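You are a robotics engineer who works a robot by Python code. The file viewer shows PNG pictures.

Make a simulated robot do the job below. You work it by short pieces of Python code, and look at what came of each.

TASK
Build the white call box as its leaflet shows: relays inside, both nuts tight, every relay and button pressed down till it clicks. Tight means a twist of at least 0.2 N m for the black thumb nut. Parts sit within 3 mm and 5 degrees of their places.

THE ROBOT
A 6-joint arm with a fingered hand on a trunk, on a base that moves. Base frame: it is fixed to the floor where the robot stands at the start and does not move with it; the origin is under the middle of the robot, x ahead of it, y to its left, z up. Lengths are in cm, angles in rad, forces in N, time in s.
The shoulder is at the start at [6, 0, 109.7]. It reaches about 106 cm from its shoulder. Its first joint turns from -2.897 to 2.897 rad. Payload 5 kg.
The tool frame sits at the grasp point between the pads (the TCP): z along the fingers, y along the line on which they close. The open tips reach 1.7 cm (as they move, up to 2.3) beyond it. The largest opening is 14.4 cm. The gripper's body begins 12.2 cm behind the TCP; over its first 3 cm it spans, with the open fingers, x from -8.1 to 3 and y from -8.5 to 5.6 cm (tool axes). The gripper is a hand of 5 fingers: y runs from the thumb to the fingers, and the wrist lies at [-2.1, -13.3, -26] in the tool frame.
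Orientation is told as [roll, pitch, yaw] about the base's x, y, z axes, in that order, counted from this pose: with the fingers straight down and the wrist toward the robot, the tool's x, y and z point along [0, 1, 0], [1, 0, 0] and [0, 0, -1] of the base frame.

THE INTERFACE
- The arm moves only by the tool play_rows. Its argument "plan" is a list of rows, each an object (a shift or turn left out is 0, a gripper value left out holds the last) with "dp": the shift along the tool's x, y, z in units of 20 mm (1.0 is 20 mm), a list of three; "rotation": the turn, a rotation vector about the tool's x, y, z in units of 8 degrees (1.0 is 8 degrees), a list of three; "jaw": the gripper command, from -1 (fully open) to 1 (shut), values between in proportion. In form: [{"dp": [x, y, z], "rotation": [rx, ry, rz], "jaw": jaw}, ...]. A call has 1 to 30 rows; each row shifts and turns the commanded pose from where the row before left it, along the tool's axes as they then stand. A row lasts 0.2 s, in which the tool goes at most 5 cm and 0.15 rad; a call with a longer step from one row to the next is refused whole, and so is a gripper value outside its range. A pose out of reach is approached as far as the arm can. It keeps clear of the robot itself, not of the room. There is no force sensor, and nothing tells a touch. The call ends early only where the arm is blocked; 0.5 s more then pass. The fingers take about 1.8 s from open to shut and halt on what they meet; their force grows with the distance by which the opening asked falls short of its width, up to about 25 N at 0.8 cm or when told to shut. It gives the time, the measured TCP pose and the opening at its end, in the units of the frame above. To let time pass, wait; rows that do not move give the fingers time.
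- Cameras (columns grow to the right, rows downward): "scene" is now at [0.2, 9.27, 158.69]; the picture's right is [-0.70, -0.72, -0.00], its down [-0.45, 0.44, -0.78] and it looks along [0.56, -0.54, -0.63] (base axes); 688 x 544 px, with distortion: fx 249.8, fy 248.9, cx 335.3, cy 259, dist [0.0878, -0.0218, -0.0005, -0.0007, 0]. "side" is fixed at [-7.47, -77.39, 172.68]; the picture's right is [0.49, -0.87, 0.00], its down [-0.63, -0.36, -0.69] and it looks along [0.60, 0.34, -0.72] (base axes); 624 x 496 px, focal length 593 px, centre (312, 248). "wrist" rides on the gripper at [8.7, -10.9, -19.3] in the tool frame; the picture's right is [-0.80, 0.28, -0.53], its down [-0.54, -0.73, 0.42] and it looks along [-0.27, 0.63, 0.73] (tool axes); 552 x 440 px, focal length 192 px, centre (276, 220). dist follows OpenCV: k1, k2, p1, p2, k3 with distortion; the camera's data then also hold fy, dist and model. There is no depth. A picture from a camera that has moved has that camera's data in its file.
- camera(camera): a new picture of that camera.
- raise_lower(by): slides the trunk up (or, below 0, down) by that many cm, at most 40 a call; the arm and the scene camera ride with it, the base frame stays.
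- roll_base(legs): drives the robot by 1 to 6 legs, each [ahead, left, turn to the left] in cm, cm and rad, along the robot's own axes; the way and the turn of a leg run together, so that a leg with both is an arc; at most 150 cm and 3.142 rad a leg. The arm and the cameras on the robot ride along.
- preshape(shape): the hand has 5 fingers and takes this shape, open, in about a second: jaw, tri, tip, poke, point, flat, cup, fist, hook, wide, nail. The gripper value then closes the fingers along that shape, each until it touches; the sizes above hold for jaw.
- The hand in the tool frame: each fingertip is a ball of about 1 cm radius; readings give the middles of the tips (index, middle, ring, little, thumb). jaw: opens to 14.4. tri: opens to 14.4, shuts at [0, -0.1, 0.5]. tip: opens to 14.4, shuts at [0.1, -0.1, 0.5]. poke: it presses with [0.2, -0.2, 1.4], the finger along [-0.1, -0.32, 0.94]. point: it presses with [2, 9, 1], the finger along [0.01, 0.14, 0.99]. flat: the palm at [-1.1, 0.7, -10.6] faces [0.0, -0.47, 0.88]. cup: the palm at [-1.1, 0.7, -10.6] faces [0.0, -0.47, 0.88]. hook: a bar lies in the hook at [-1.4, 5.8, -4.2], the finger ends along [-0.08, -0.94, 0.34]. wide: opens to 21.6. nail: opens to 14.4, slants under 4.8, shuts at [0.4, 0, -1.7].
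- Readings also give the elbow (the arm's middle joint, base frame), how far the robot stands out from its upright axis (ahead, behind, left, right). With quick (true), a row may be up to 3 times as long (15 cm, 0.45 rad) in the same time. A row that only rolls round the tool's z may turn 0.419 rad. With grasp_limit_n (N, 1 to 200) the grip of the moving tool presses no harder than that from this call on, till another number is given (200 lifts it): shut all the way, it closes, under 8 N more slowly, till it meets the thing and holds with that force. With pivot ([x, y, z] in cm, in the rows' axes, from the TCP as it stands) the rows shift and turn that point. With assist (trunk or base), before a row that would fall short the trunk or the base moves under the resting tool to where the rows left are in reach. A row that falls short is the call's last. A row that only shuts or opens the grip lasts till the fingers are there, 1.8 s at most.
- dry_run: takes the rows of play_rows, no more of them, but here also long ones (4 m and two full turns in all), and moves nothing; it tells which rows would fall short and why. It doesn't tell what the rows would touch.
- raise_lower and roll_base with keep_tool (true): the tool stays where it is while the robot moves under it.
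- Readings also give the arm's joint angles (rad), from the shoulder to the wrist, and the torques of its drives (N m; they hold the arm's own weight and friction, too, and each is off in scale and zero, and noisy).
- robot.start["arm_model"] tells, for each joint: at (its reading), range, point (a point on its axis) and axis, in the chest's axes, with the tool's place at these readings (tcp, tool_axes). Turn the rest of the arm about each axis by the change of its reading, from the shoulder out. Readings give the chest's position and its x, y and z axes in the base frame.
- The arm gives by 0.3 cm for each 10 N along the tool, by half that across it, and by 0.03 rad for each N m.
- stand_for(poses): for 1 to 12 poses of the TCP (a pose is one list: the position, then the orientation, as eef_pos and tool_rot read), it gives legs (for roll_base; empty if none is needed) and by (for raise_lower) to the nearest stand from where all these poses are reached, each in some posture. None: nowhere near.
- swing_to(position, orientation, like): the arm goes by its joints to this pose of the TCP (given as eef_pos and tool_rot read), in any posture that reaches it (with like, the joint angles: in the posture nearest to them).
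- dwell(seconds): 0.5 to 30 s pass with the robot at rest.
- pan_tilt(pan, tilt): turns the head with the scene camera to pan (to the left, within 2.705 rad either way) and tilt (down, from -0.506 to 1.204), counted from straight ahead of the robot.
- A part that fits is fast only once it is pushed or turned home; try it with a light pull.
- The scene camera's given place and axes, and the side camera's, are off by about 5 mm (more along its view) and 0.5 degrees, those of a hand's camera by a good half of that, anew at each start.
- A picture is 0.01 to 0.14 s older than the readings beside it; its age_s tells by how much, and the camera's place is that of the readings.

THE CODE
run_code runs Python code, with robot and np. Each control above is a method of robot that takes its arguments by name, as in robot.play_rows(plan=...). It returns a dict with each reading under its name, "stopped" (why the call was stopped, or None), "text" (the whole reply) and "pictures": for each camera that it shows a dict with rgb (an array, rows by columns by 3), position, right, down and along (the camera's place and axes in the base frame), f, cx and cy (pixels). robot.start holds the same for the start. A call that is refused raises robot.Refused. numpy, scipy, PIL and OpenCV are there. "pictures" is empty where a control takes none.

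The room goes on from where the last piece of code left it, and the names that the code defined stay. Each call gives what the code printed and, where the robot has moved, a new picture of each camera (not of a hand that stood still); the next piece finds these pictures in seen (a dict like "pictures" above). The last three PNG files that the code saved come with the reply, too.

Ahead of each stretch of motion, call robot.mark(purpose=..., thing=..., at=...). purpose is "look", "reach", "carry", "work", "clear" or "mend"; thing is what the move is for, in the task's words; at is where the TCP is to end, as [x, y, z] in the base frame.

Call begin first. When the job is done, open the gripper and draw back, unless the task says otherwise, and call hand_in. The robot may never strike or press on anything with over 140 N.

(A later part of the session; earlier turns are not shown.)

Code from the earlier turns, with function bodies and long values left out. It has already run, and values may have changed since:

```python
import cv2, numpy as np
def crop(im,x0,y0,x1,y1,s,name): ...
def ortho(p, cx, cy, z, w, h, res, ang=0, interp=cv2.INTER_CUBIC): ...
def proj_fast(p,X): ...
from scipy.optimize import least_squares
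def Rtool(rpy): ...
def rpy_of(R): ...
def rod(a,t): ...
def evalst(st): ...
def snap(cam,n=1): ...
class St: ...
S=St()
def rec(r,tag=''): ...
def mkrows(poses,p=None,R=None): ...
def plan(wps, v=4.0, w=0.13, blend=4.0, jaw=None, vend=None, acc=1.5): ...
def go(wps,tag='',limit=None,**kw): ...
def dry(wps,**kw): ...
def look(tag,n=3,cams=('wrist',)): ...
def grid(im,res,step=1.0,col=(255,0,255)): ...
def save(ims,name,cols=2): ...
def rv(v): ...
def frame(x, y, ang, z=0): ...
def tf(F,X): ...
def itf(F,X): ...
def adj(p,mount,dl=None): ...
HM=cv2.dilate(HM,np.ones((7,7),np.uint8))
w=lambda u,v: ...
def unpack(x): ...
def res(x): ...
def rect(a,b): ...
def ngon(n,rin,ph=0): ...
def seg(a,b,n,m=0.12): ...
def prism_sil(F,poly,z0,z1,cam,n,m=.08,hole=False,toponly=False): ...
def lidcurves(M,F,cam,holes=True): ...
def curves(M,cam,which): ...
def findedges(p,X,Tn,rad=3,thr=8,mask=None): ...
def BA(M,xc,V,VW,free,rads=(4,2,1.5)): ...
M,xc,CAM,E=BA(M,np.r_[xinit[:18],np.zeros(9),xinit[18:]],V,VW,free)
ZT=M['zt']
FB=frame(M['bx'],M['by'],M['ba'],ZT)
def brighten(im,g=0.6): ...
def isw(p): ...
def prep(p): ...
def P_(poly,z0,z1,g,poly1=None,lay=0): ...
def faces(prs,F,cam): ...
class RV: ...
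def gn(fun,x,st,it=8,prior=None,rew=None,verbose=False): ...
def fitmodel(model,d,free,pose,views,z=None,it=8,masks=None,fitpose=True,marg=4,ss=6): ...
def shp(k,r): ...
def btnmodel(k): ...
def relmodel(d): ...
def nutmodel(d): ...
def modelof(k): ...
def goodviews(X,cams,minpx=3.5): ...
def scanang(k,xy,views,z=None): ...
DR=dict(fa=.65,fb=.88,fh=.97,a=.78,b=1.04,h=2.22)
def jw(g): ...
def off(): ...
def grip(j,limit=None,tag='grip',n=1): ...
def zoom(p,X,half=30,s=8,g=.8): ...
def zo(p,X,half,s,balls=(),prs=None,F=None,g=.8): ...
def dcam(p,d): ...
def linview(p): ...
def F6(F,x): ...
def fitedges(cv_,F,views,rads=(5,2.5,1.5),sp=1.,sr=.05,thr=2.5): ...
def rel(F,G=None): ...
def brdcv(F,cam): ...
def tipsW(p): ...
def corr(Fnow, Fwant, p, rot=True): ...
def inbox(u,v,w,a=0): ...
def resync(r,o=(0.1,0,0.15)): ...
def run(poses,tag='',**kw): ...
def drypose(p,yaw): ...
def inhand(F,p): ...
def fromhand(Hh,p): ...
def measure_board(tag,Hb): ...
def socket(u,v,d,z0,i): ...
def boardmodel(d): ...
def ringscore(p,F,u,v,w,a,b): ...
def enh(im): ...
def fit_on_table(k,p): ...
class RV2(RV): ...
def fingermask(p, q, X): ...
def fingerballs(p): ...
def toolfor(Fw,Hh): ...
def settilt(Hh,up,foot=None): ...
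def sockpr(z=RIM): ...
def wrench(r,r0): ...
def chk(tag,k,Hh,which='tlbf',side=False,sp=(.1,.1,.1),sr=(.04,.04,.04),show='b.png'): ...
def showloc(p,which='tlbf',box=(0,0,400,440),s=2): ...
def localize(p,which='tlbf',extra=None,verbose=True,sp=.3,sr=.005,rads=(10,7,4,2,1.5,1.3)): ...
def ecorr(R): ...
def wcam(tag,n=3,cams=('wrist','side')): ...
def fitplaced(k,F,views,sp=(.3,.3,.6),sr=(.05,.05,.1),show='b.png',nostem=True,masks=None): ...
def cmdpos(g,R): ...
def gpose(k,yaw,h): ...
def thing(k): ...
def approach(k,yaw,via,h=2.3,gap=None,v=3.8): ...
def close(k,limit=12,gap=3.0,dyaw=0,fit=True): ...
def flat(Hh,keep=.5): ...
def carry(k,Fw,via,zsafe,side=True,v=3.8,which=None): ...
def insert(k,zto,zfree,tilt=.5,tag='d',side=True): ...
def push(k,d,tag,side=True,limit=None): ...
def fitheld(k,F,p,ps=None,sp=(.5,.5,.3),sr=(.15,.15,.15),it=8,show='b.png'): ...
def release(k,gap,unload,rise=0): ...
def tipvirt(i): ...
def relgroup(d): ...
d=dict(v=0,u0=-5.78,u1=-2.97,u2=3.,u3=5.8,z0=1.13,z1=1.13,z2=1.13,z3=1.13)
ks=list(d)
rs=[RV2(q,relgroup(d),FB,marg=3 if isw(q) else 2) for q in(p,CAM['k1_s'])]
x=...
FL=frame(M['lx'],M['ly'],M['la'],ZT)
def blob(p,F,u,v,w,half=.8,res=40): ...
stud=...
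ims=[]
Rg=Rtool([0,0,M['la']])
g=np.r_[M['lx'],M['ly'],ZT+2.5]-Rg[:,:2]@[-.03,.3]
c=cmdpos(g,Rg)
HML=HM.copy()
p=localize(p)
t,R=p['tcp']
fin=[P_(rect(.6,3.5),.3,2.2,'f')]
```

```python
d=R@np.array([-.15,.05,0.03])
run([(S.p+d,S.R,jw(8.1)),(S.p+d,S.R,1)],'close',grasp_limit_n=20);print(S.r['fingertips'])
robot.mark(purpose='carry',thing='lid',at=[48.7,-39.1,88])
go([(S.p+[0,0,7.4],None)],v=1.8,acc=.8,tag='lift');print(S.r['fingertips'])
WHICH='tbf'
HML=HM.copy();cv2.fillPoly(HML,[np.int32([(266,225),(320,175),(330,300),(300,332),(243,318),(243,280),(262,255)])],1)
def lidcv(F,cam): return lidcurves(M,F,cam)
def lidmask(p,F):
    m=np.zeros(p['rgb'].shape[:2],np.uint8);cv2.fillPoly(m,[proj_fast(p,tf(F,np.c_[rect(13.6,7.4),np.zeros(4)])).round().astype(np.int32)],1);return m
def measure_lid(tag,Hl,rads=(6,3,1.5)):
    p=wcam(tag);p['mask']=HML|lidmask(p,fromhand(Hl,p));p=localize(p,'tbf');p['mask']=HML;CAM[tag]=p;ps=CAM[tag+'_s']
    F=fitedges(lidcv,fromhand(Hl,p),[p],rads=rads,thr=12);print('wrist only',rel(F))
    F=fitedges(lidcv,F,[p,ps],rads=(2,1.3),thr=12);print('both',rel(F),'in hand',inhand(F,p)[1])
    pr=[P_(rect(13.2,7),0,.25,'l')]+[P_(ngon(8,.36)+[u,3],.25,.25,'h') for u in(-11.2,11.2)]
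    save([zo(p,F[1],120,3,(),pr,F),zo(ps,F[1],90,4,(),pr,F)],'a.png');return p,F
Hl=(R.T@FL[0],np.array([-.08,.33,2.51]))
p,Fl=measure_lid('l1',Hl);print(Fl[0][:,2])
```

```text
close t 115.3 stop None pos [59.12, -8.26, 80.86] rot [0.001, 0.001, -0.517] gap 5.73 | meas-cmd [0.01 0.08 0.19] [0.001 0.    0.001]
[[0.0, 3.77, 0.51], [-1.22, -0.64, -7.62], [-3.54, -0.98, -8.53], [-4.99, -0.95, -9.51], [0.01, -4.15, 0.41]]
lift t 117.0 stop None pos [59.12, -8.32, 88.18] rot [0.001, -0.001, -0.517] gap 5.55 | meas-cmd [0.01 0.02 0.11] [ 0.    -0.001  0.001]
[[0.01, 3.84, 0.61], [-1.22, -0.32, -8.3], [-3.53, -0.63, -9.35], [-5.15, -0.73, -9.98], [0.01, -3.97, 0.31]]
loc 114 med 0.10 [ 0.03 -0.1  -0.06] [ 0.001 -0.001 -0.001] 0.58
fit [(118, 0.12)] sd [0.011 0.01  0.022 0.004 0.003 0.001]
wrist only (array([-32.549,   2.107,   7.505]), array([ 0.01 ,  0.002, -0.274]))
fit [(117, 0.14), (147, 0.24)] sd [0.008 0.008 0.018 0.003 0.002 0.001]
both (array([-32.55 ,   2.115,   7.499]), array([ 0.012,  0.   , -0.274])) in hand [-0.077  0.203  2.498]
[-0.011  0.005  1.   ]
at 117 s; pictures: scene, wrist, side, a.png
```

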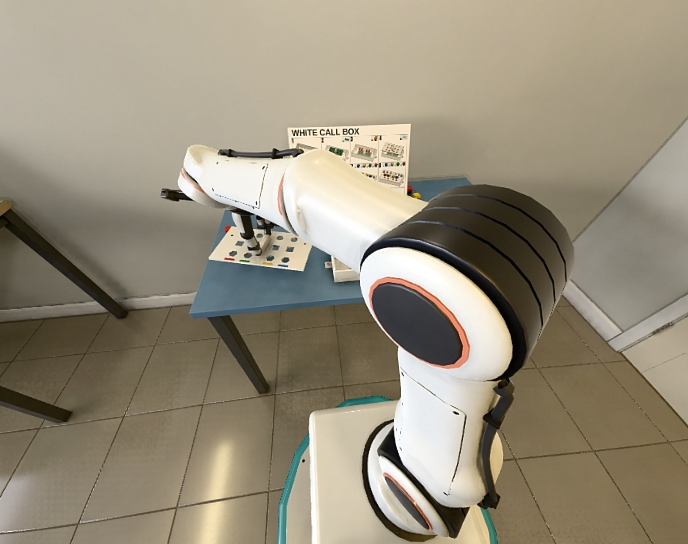

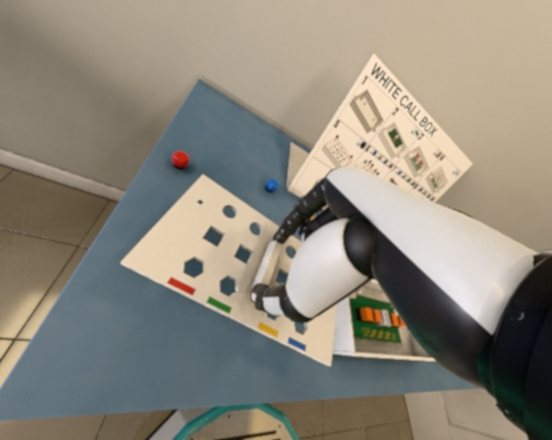

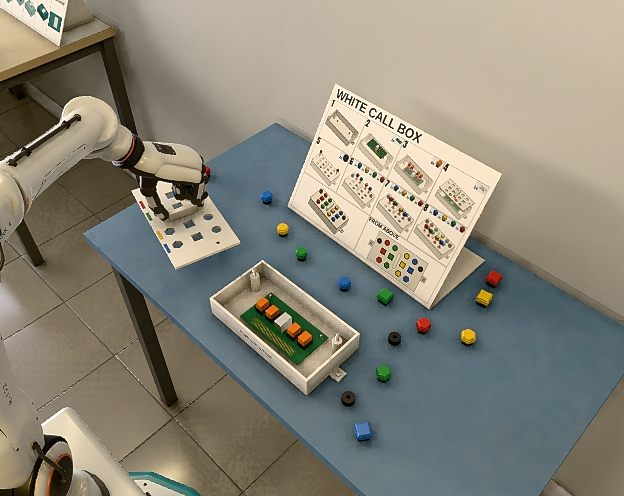

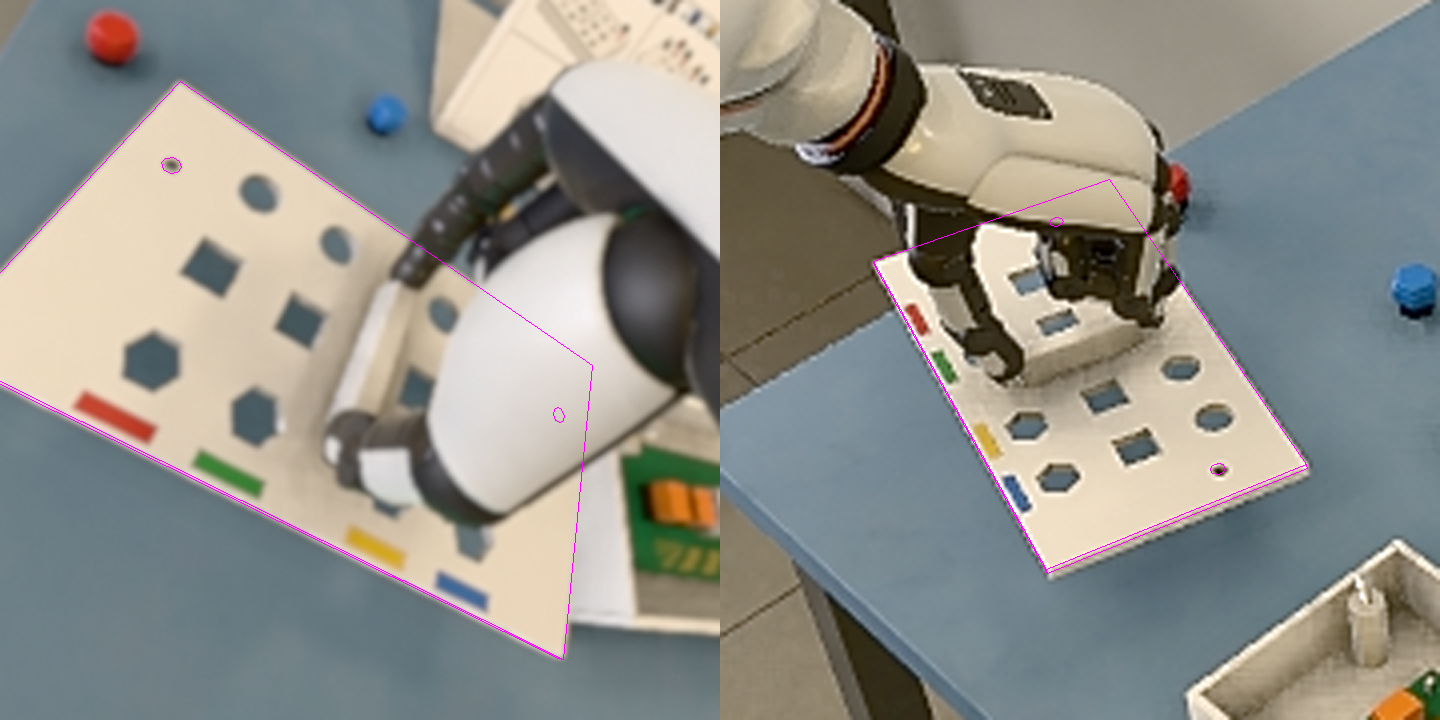

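```python
Hl=inhand(Fl,p);Fw=inbox(0,0,7.2);g,Rg=toolfor(Fw,Hl);c=cmdpos(g,Rg)
go([(c+[1,3,.6],Rg),(c,Rg)],v=3,acc=.8,tag='carry',blend=3);print(S.r['fingertips']);S.r0=S.r
p,Fl=measure_lid('l2',Hl)
```

```text
carry t 121.2 stop None pos [48.72, -39.05, 88.15] rot [-0.003, 0.01, -0.244] gap 5.56 | meas-cmd [-0.07 -0.03  0.26] [-0.003 -0.001  0.001]
[[0.01, 3.84, 0.61], [-1.22, -0.32, -8.3], [-3.53, -0.63, -9.35], [-5.15, -0.73, -9.98], [0.01, -3.97, 0.31]]
loc 112 med 0.06 [-0.02 -0.06 -0.03] [ 0.003 -0.     0.001] 0.62
fit [(117, 0.13)] sd [0.011 0.011 0.021 0.004 0.003 0.001]
wrist only (array([-0.057, -0.06 ,  7.389]), array([-0.01 , -0.003,  0.005]))
fit [(117, 0.16), (149, 0.33)] sd [0.008 0.01  0.021 0.003 0.002 0.001]
both (array([-0.057, -0.047,  7.338]), array([-0.003, -0.006,  0.004])) in hand [-0.105  0.258  2.551]
at 121 s; pictures: scene, wrist, side, a.png
```

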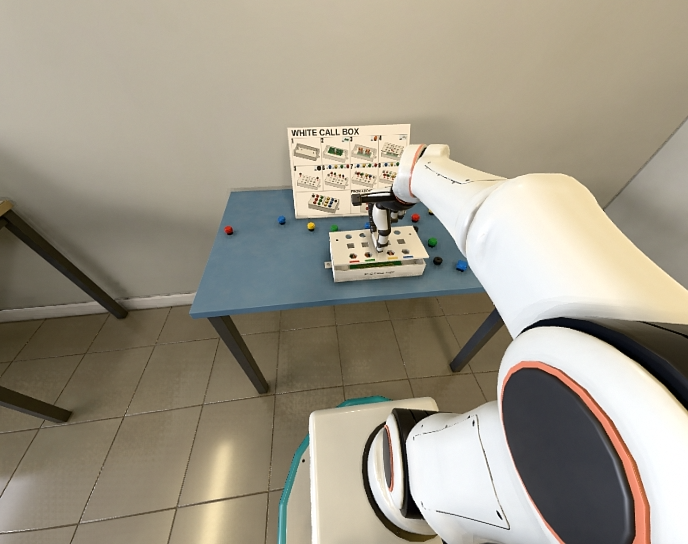

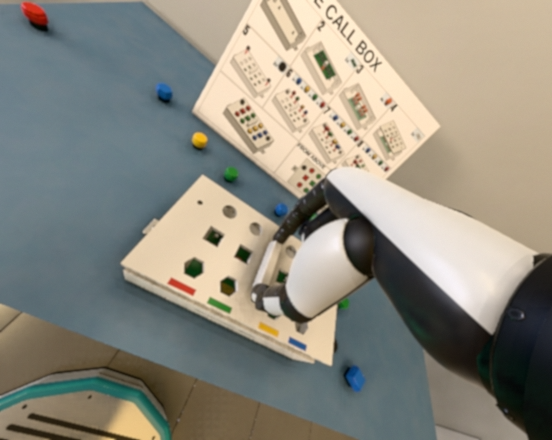

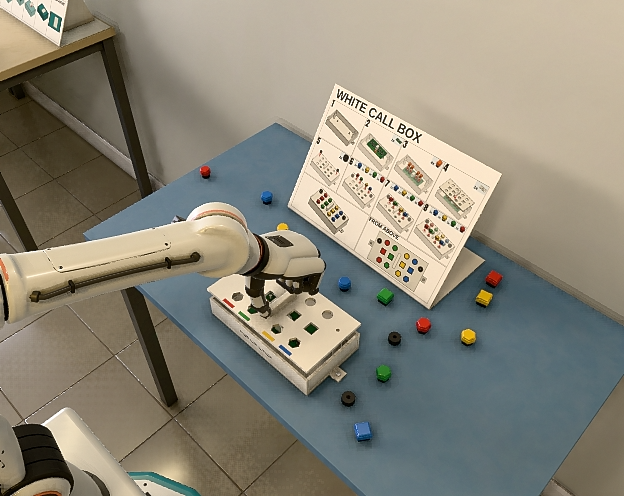

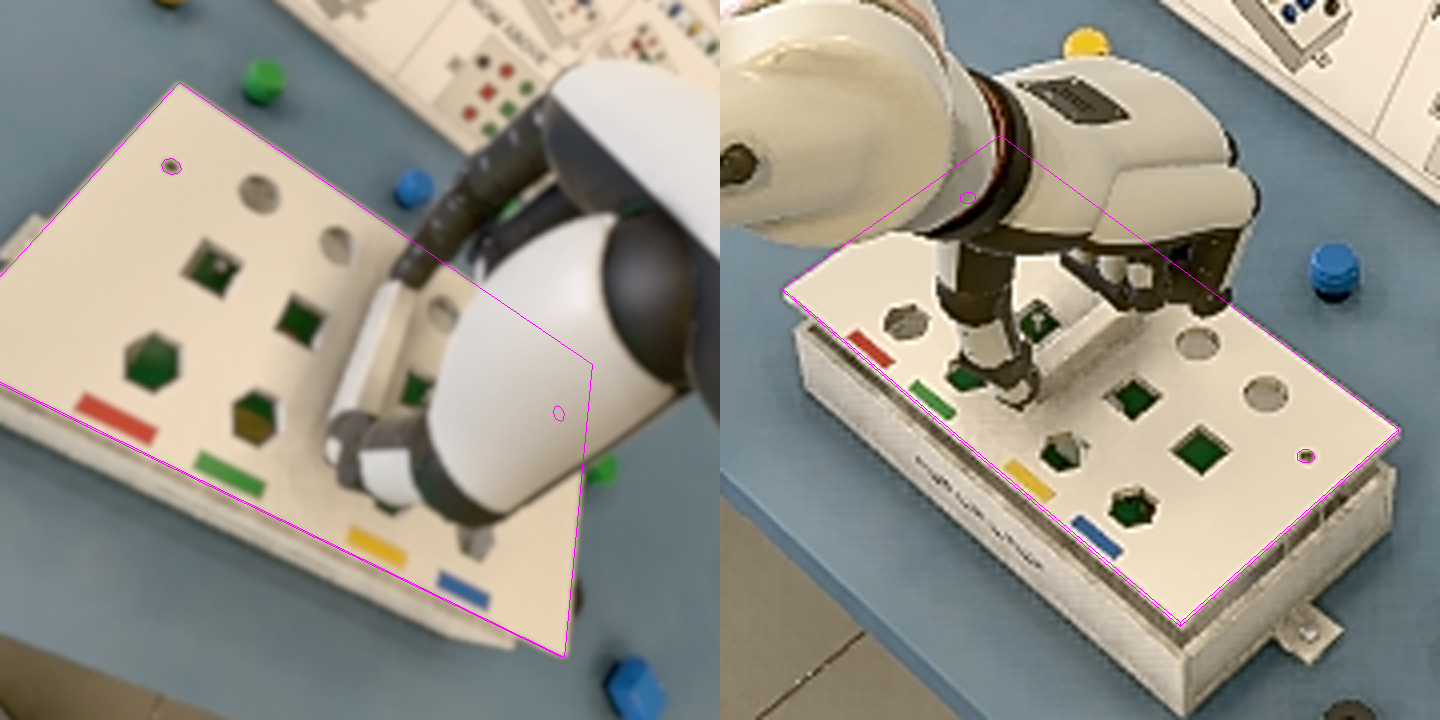

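```python
def lidcv(F,cam):
    m=dict(M);m['lt']=.5;return lidcurves(m,(F[0],tf(F,[0,0,-.27])[0]),cam)
F2=fitedges(lidcv,Fl,[p,CAM['l2_s']],rads=(2,1.3),thr=12);print(rel(F2))
for q,u in((p,-11.2),(CAM['l2_s'],11.2)):
    b=blob(q,F2,u,3,.0);print(b,itf(FB,tf(F2,[b[0],b[1],0])))
pn,Rn=corr(F2,inbox(0,0,6.9),p)
run([(S.p+(pn-S.p)*.6,Rn,None),(pn,Rn,None)]+[(pn-[0,0,x],Rn,None) for x in(.25,.5,.75,1.0,1.0)],'lower');print('F',wrench(S.r,S.r0),S.r['fingertips'][0],S.r['fingertips'][4])
Hl=inhand(F2,p);p,Fl=measure_lid('l3',Hl,rads=(3,1.5))
```

```text
fit [(111, 0.16), (144, 0.34)] sd [0.009 0.01  0.018 0.003 0.002 0.001]
(array([-0.087, -0.002,  7.315]), array([-0.005, -0.013,  0.002]))
[-11.23   3.15   0.63] [[-11.323   3.123   7.156]]
[11.2   3.1   0.63] [[11.105  3.124  7.446]]
lower t 122.6 stop None pos [48.84, -39.19, 87.32] rot [0.011, -0.008, -0.244] gap 5.76 | meas-cmd [ 0.09 -0.06  0.85] [-0.005 -0.014  0.003]
F [-1.4 -0.2 15.1] [0.12, 3.59, 0.51] [-0.25, -4.18, 0.41]
loc 122 med 0.10 [ 0.1  -0.05  0.12] [ 0.003 -0.001  0.001] 0.6
fit [(115, 0.16)] sd [0.011 0.01  0.022 0.005 0.003 0.001]
wrist only (array([0.008, 0.032, 6.858]), array([0.035, 0.001, 0.049]))
fit [(112, 0.16), (145, 0.39)] sd [0.009 0.008 0.018 0.003 0.002 0.001]
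both (array([-0.001,  0.034,  6.847]), array([ 0.038, -0.002,  0.048])) in hand [-0.132  0.213  2.407]
at 123 s; pictures: scene, wrist, side, a.png
```

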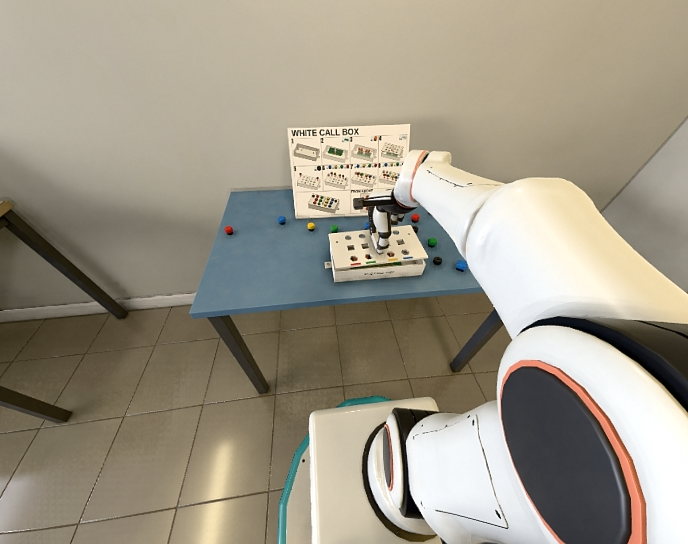

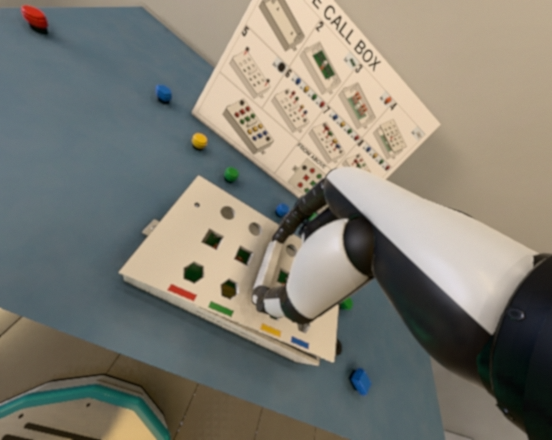

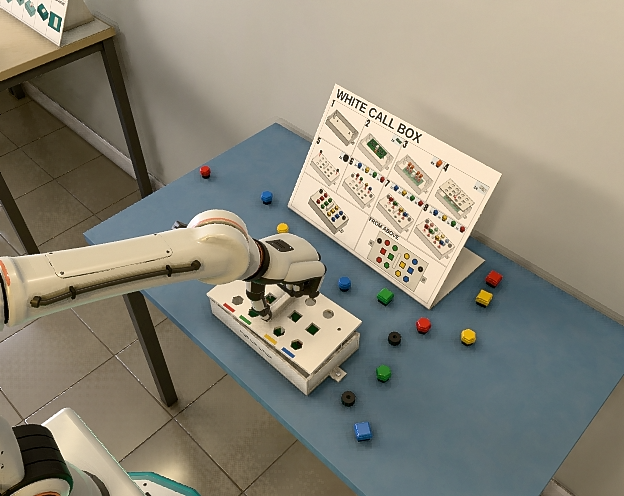

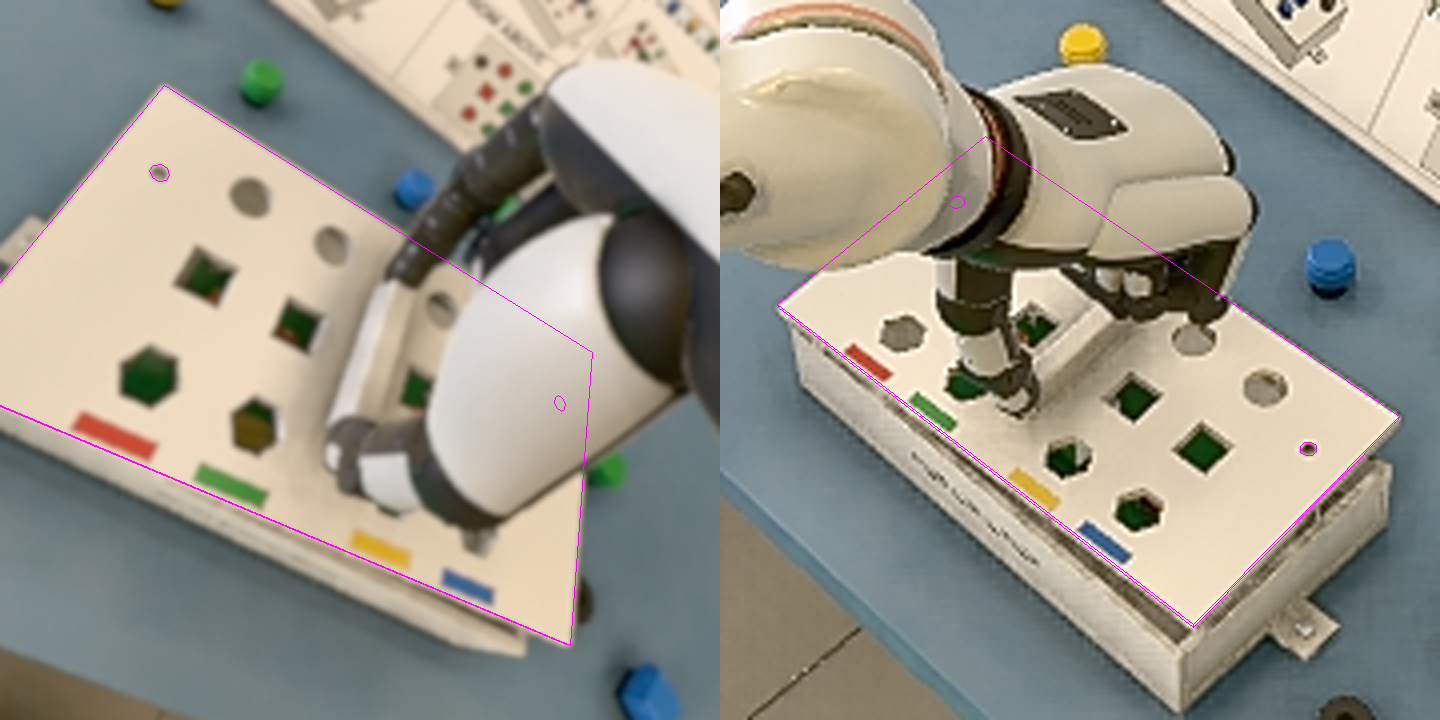

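```python
robot.mark(purpose='mend',thing='lid',at=list(map(float,S.p+[0,0,1.3])))
pn=S.p.copy();run([(pn+[0,0,x],S.R,None) for x in(.35,.7,1.05,1.3,1.3)],'unload');print('F',wrench(S.r,S.r0),S.r['fingertips'][0],S.r['fingertips'][4])
Hl3=inhand(Fl,p);p,Fl=measure_lid('l4',Hl3,rads=(6,3,1.5))
crop(brighten(CAM['l3_s']['rgb'],.8),290,305,370,385,9,'b.png')
```

```text
unload t 123.8 stop None pos [48.7, -39.09, 87.8] rot [0.01, 0.004, -0.253] gap 5.59 | meas-cmd [-0.05  0.04  0.03] [-0.003 -0.002 -0.005]
F [0.4 0.6 0.9] [-0.04, 3.76, 0.64] [0.07, -4.11, 0.43]
loc 125 med 0.10 [ 0.05 -0.02  0.02] [0.004 0.    0.001] 0.61
fit [(115, 0.15)] sd [0.01  0.011 0.021 0.004 0.003 0.001]
wrist only (array([-0.139,  0.048,  7.25 ]), array([-0.007,  0.018, -0.01 ]))
fit [(111, 0.12), (145, 0.37)] sd [0.009 0.009 0.018 0.003 0.002 0.001]
both (array([-0.153,  0.042,  7.233]), array([-0.003,  0.014, -0.012])) in hand [0.008 0.298 2.56 ]
at 124 s; pictures: scene, wrist, side, a.png, b.png
```

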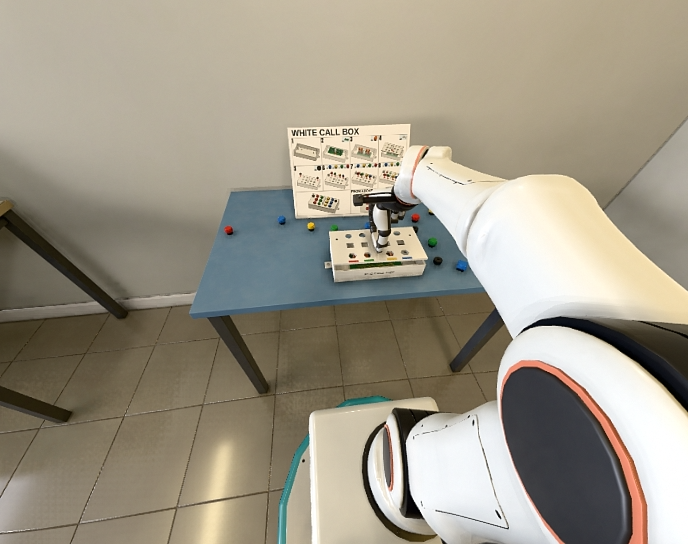

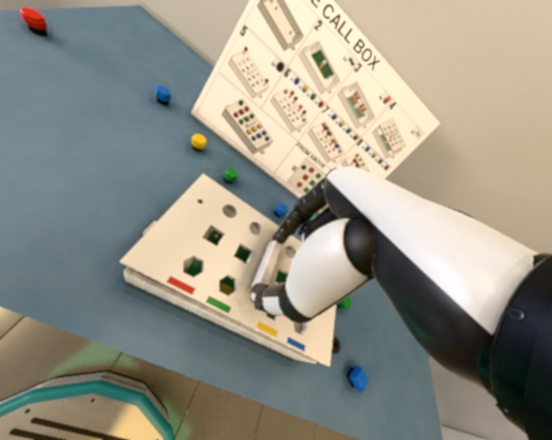

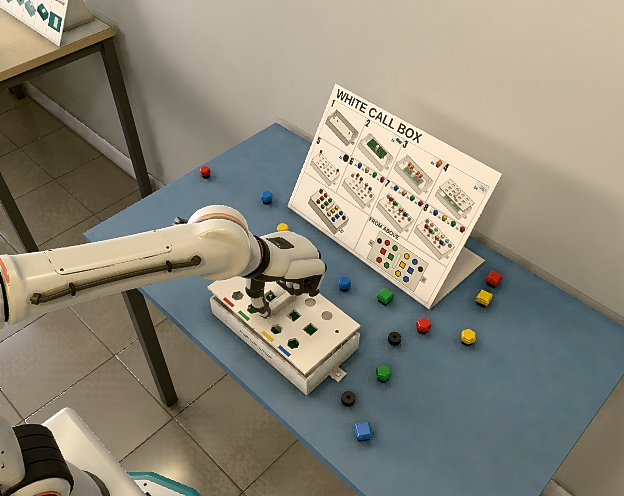

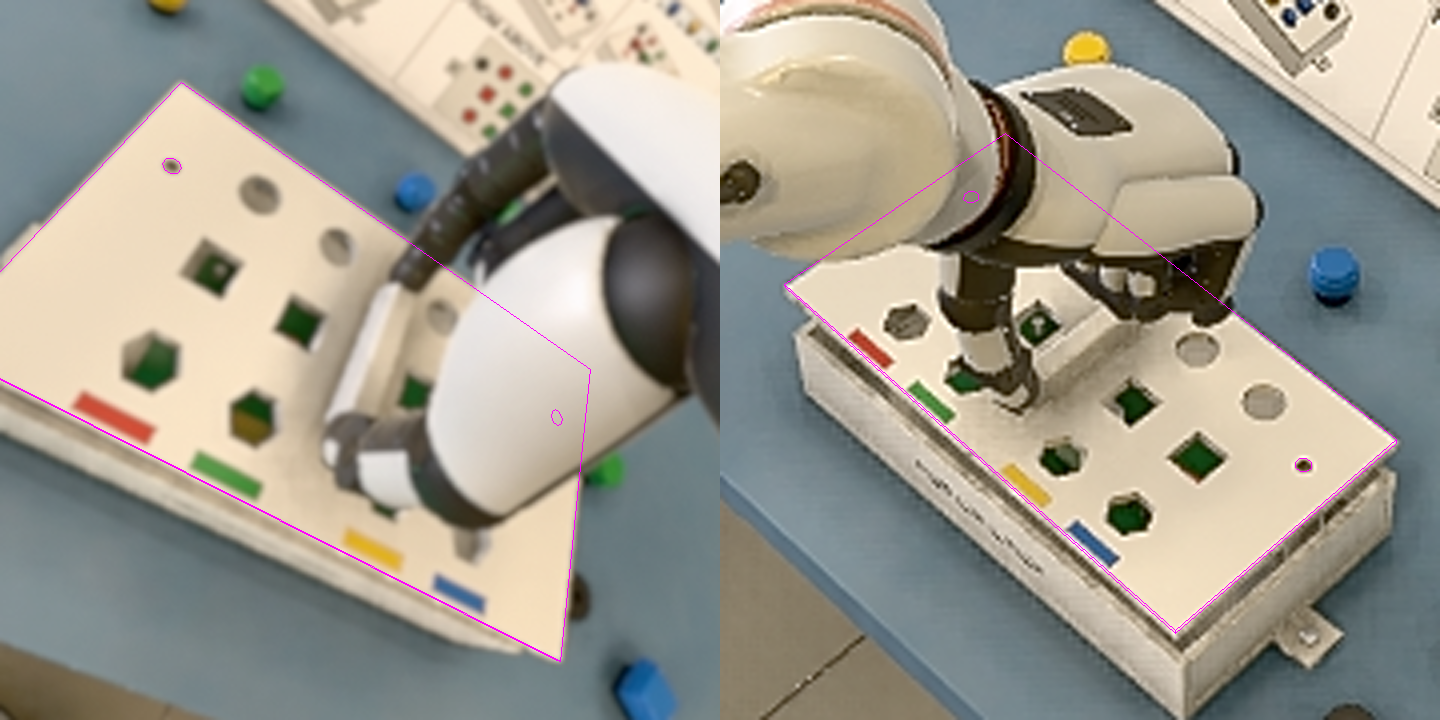

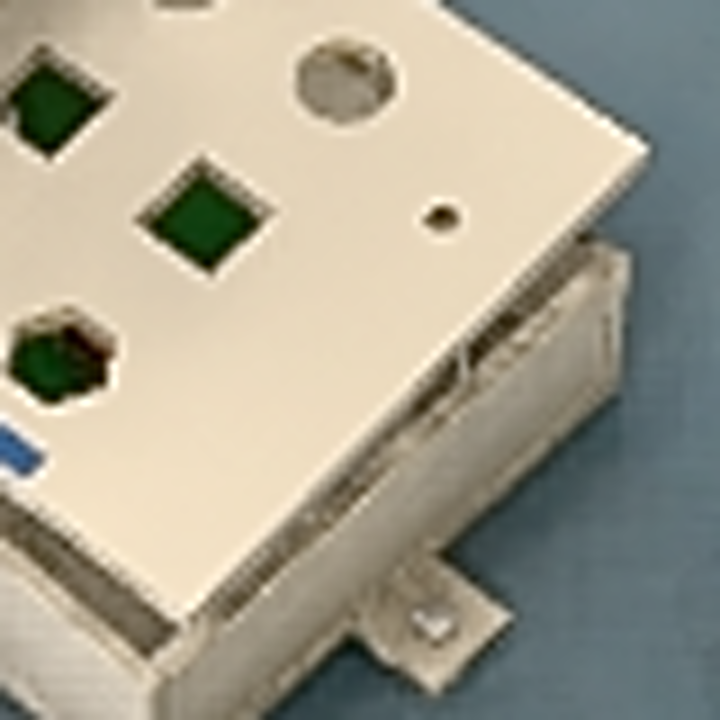

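```python
def fitcircle(views,u,v,z,r):
    x=np.array([u,v,z,r]);t=np.linspace(0,2*np.pi,36,endpoint=False);vs=[linview(p) for p in views]
    def cv_(x): return tf(FB,np.c_[x[0]+x[3]*np.cos(t),x[1]+x[3]*np.sin(t),0*t+x[2]]),np.c_[-np.sin(t),np.cos(t),0*t]@FB[0].T
    for rad in(2,1.2,1.):
        Es=[findedges(p,*cv_(x),rad,thr=6,mask=p.get('mask')) for p in vs]
        def f(x):
            X=cv_(x)[0];z=np.concatenate([((proj_fast(p,X)-e['e'])*e['n']).sum(1)[e['ok']] for p,e in zip(vs,Es)])/.25
            return np.sign(z)*np.sqrt(np.log1p(z*z))
        x=least_squares(f,x).x
    return x.round(3),[int(e['ok'].sum()) for e in Es]
vl=[CAM[k] for k in('w1','w2','b3','b9','r2g','r2h','r2k','pk2','k1','rel1c','rel3c','rel4c','pk0') if 'tcp' in CAM[k] or k[0]=='w']
vr=[CAM[k] for k in('w2','b9','r2g','r2h','pk2','k1','pk0')]
print(fitcircle(vl,-11.2,3,4.45,.92),fitcircle(vr+[CAM['S0']],11.2,3,4.45,.92),fitcircle([CAM['S0']],11.2,3,4.45,.92))
ims=[]
for c,u in(('rel4c',-11.2),('rel3c',-11.2),('r2g',11.2),('pk2',11.2),('k1',11.2),('S0',11.2)):
    q=CAM[c];ax=tf(FB,[[u,3,z] for z in(4.45,6.0,6.5,7.0)]);h,s=(16,15) if isw(q) else (10,24);im=zoom(q,tf(FB,[u,3,5.6]),h,s,1.);c0_=np.round(proj_fast(q,tf(FB,[u,3,5.6]))[0])-h
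    for a in proj_fast(q,ax): cv2.circle(im,tuple(((a-c0_+.5)*s).astype(int).tolist()),2,(255,0,255),-1)
    ims.append(im)
save(ims,'a.png',3)
```

```text
(array([-11.213,   3.021,   4.453,   0.907]), [33, 34, 36, 32, 34, 33, 36, 36, 35, 34, 34, 34]) (array([11.238,  3.038,  4.518,  0.85 ]), [30, 23, 20, 16, 29, 32, 30, 32]) (array([ 48.12 , -41.106,  87.092,   0.07 ]), [32])
at 124 s; pictures: a.png
```

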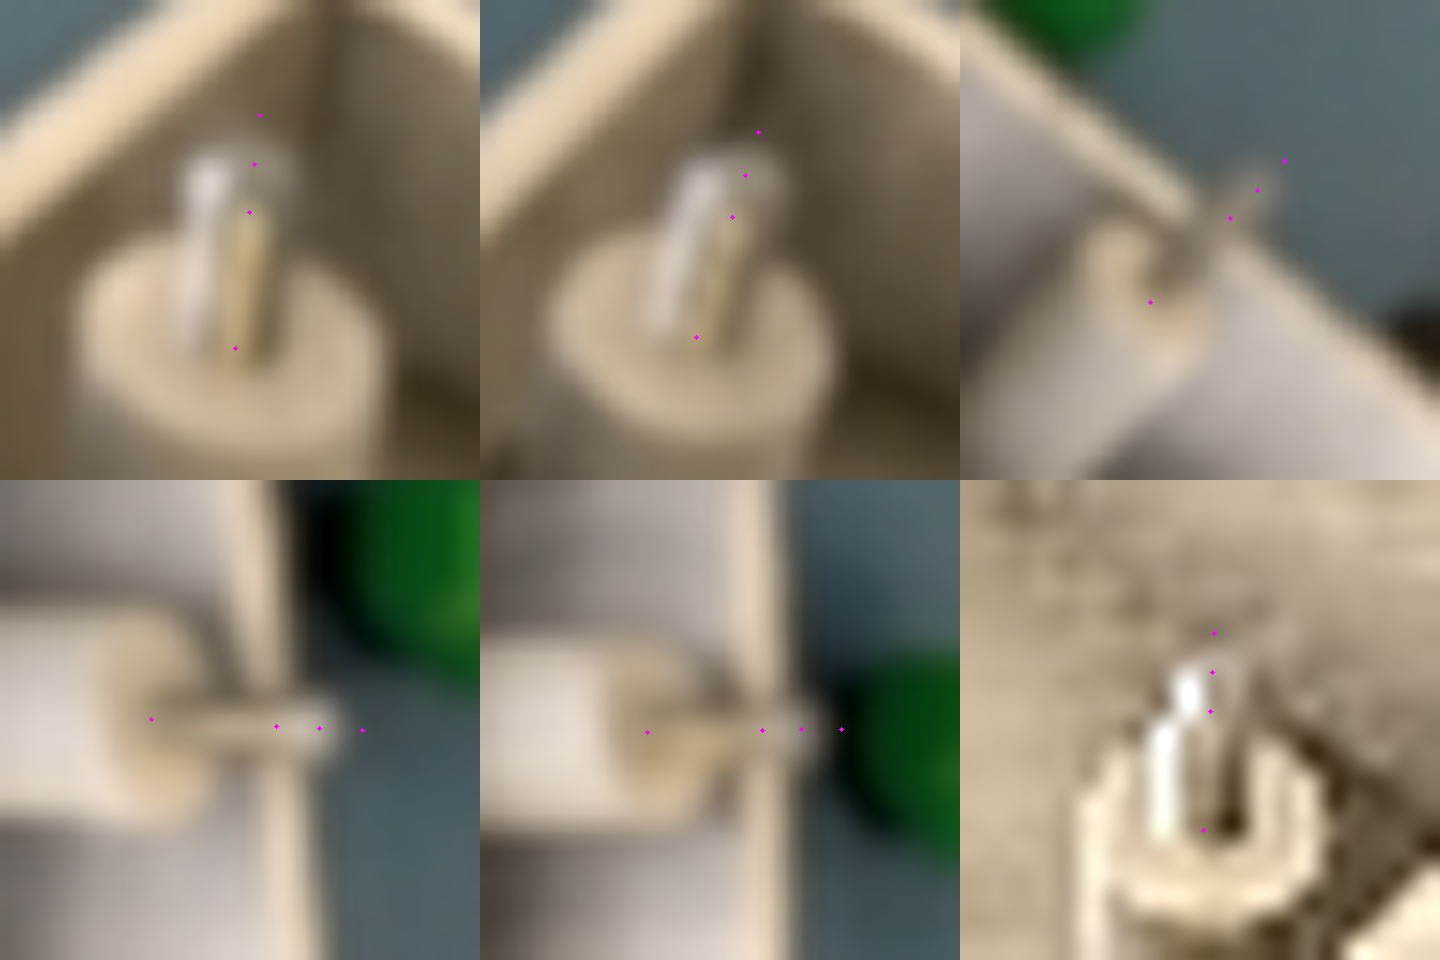

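```python
pn,Rn=corr(Fl,inbox(0.01,0.01,7.2,-0.004),p)
run([(S.p+(pn-S.p)*.6,Rn,None),(pn,Rn,None),(pn,Rn,None)],'align');print(S.r['fingertips'][0],S.r['fingertips'][4])
Hl=inhand(Fl,p);p,Fl=measure_lid('l5',Hl,rads=(3,1.5))
def holes(p,ps,F):
    for q,u in((p,-11.2),(ps,11.2)):
        b=blob(q,F,u,3,.2);print('hole',itf(FB,tf(F,[b[0],b[1],.2]))[0].round(2),'model',itf(FB,tf(F,[u*1.002,3.0,.2]))[0].round(2))
holes(p,CAM['l5_s'],Fl)
```

```text
align t 124.5 stop None pos [48.7, -39.2, 87.9] rot [0.003, 0.007, -0.242] gap 5.55 | meas-cmd [0.02 0.05 0.16] [ 0.005  0.001 -0.003]
[-0.04, 3.76, 0.64] [0.07, -4.11, 0.43]
loc 113 med 0.07 [ 0.01 -0.08  0.02] [ 0.001 -0.001  0.001] 0.63
fit [(117, 0.15)] sd [0.01  0.011 0.021 0.004 0.003 0.001]
wrist only (array([-0.069, -0.055,  7.18 ]), array([-0.011,  0.005, -0.003]))
fit [(110, 0.15), (149, 0.27)] sd [0.009 0.009 0.018 0.003 0.002 0.001]
both (array([-0.08 , -0.046,  7.148]), array([-0.006, -0.   , -0.005])) in hand [-0.003  0.29   2.574]
hole [-11.28   3.02   7.32] model [-11.29   3.01   7.32]
hole [11.21  2.9   7.33] model [11.16  2.9   7.33]
at 125 s; pictures: scene, wrist, side, a.png
```

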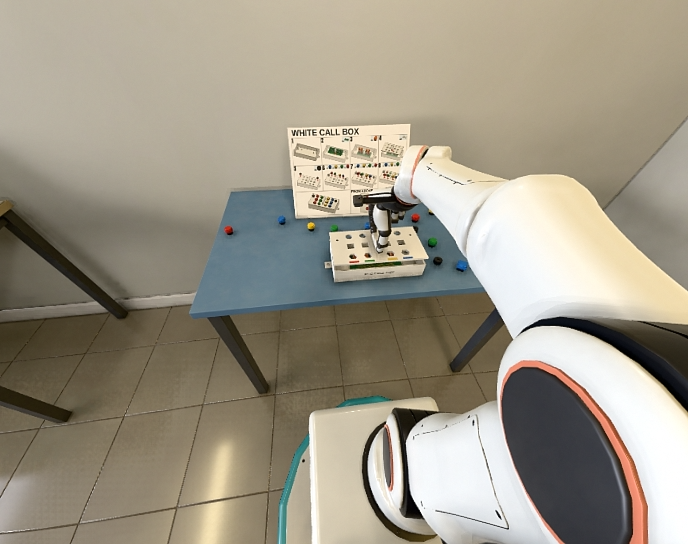

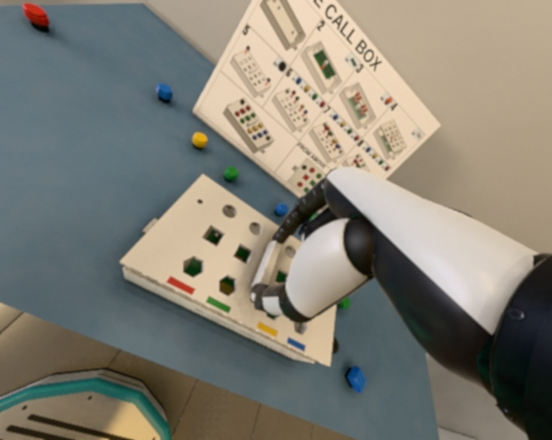

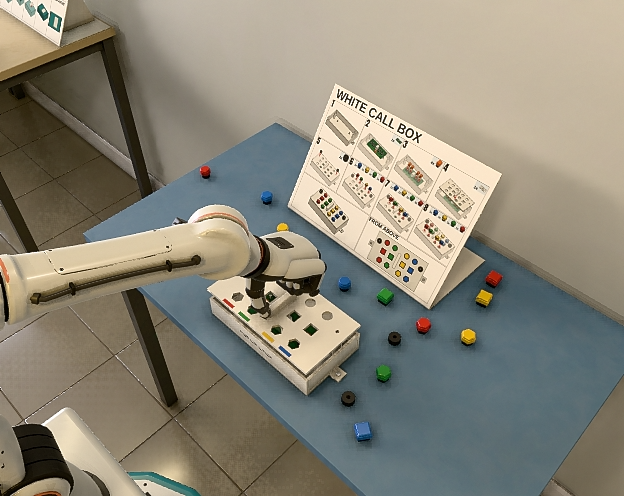

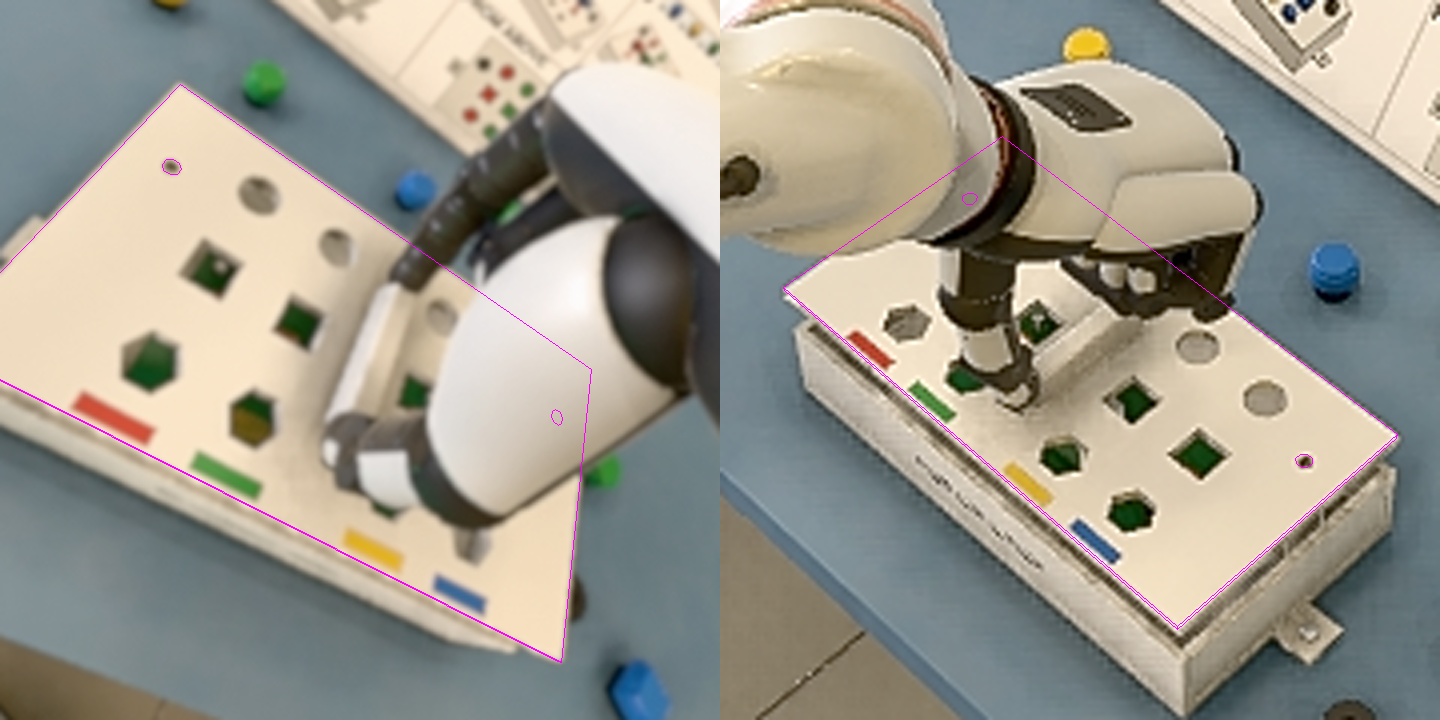

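```python
robot.mark(purpose='carry',thing='lid',at=list(map(float,S.p-[0,0,2.4])))
pn=S.p+FB[0]@[.07,.06,0];Rn=rv([0,0,.003])@S.R
run([(pn,Rn,None),(pn-[0,0,.05],Rn,None)]+[(pn-[0,0,x],Rn,None) for x in(.15,.28,.42,.6,.6)],'lower');print('F',wrench(S.r,S.r0),S.r['fingertips'][0],S.r['fingertips'][4])
Hl=inhand(Fl,p);p,Fl=measure_lid('l6',Hl,rads=(5,3,1.5));holes(p,CAM['l6_s'],Fl)
```

```text
lower t 126.3 stop None pos [48.68, -39.24, 87.27] rot [0.004, 0.001, -0.236] gap 5.55 | meas-cmd [-0.04  0.09  0.13] [ 0.005 -0.005  0.   ]
F [ 0.3  1.4 -0. ] [-0.04, 3.76, 0.64] [0.07, -4.11, 0.43]
loc 112 med 0.07 [ 0.01 -0.   -0.02] [0.002 0.002 0.001] 0.58
fit [(116, 0.14)] sd [0.011 0.011 0.021 0.004 0.003 0.001]
wrist only (array([ 0.089, -0.005,  6.608]), array([-0.005, -0.001,  0.002]))
fit [(110, 0.13), (147, 0.39)] sd [0.009 0.009 0.018 0.003 0.002 0.001]
both (array([ 0.08 , -0.006,  6.591]), array([-0.003, -0.004,  0.001])) in hand [-0.009  0.268  2.566]
hole [-11.13   2.97   6.74] model [-11.15   2.98   6.74]
hole [11.32  3.02  6.82] model [11.3   3.01  6.82]
at 126 s; pictures: scene, wrist, side, a.png
```

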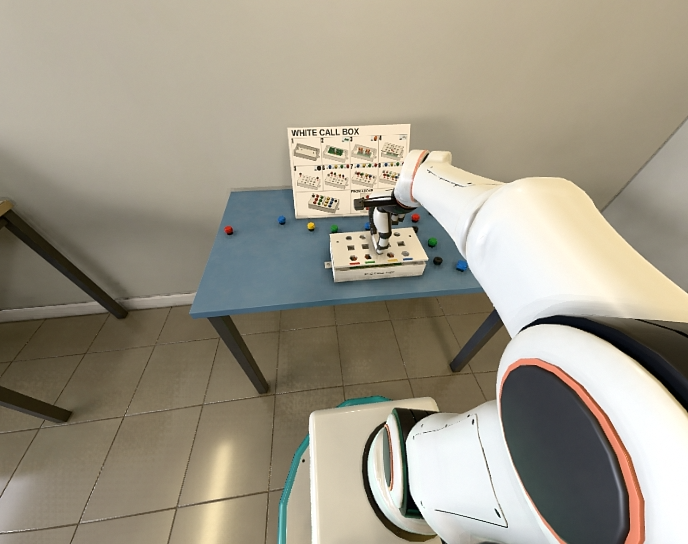

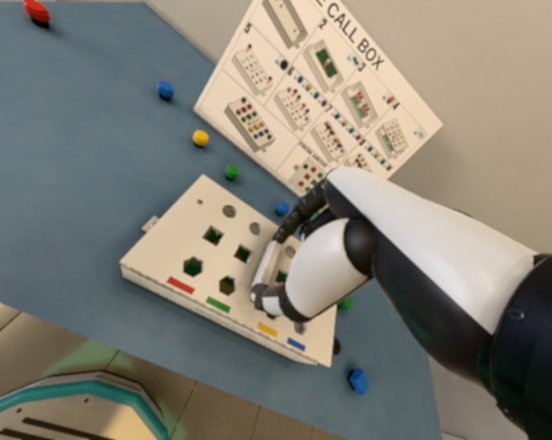

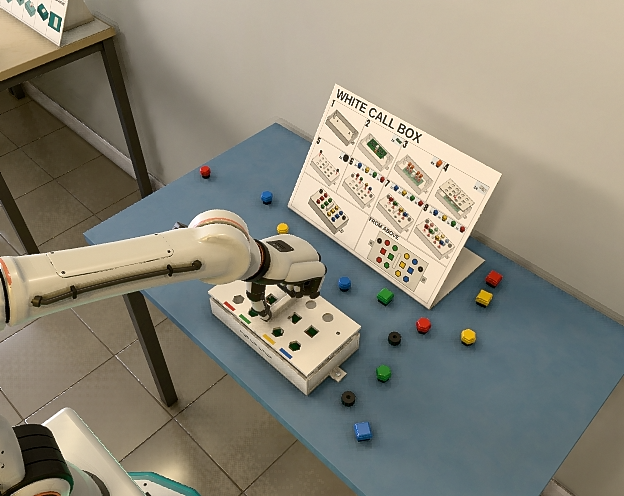

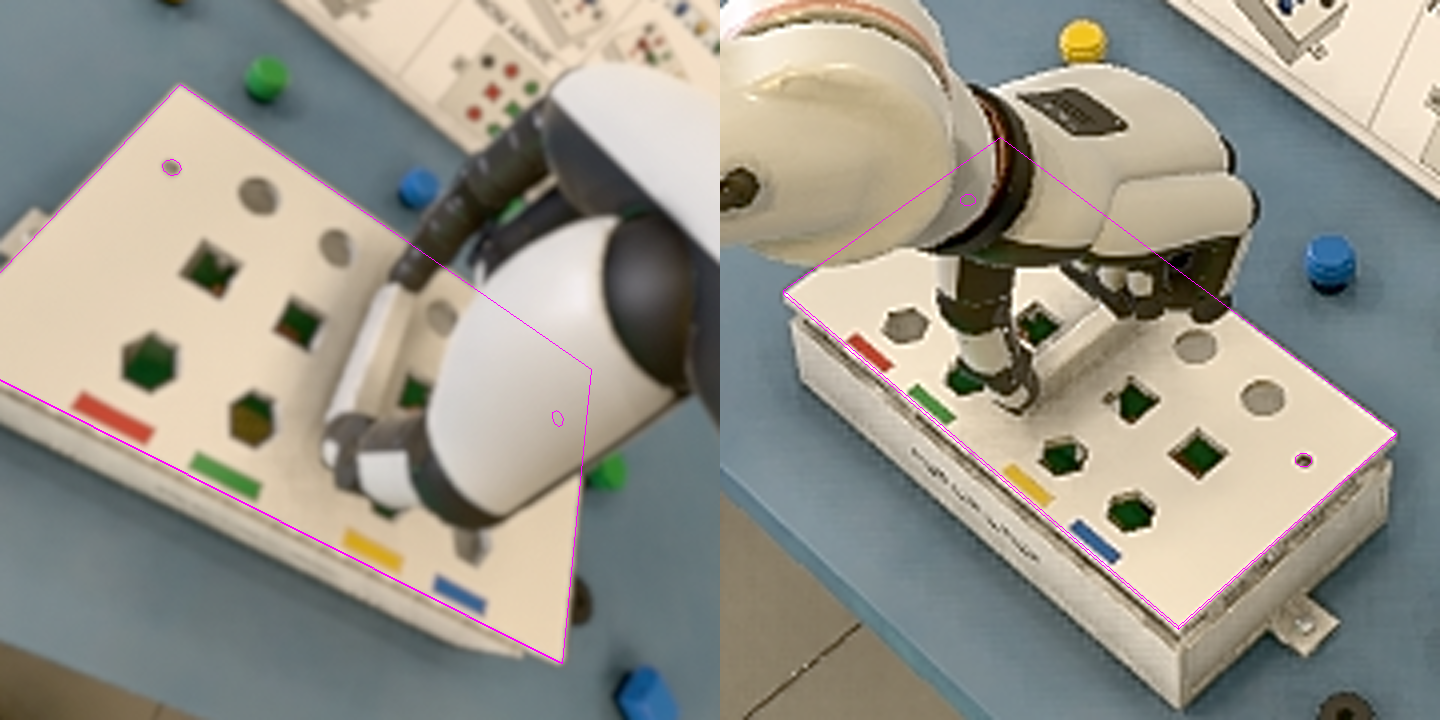

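```python
pn=S.p+FB[0]@[-.04,.01,0]
run([(pn-[0,0,x],S.R,None) for x in(.2,.5,.85,1.2,1.5,1.75,1.95,1.95)],'lower');print('F',wrench(S.r,S.r0),S.r['fingertips'][0],S.r['fingertips'][4])
p,Fl=measure_lid('l7',Hl,rads=(3,1.5))
```

```text
lower t 128.0 stop None pos [48.7, -39.25, 85.73] rot [0.001, -0.003, -0.238] gap 5.5 | meas-cmd [-0.04  0.04  0.54] [ 0.001 -0.008 -0.002]
F [-0.2  0.1  5.3] [-0.04, 3.68, 0.62] [0.07, -4.11, 0.43]
loc 113 med 0.08 [-0.06 -0.06 -0.01] [ 0.003  0.002 -0.   ] 0.6
fit [(105, 0.13)] sd [0.01  0.012 0.02  0.004 0.003 0.001]
wrist only (array([0.048, 0.088, 5.031]), array([-0.005,  0.001,  0.001]))
fit [(101, 0.18), (137, 0.55)] sd [0.009 0.011 0.019 0.003 0.002 0.001]
both (array([0.051, 0.081, 5.057]), array([-0.015,  0.006, -0.   ])) in hand [-0.021  0.305  2.502]
at 128 s; pictures: scene, wrist, side, a.png
```

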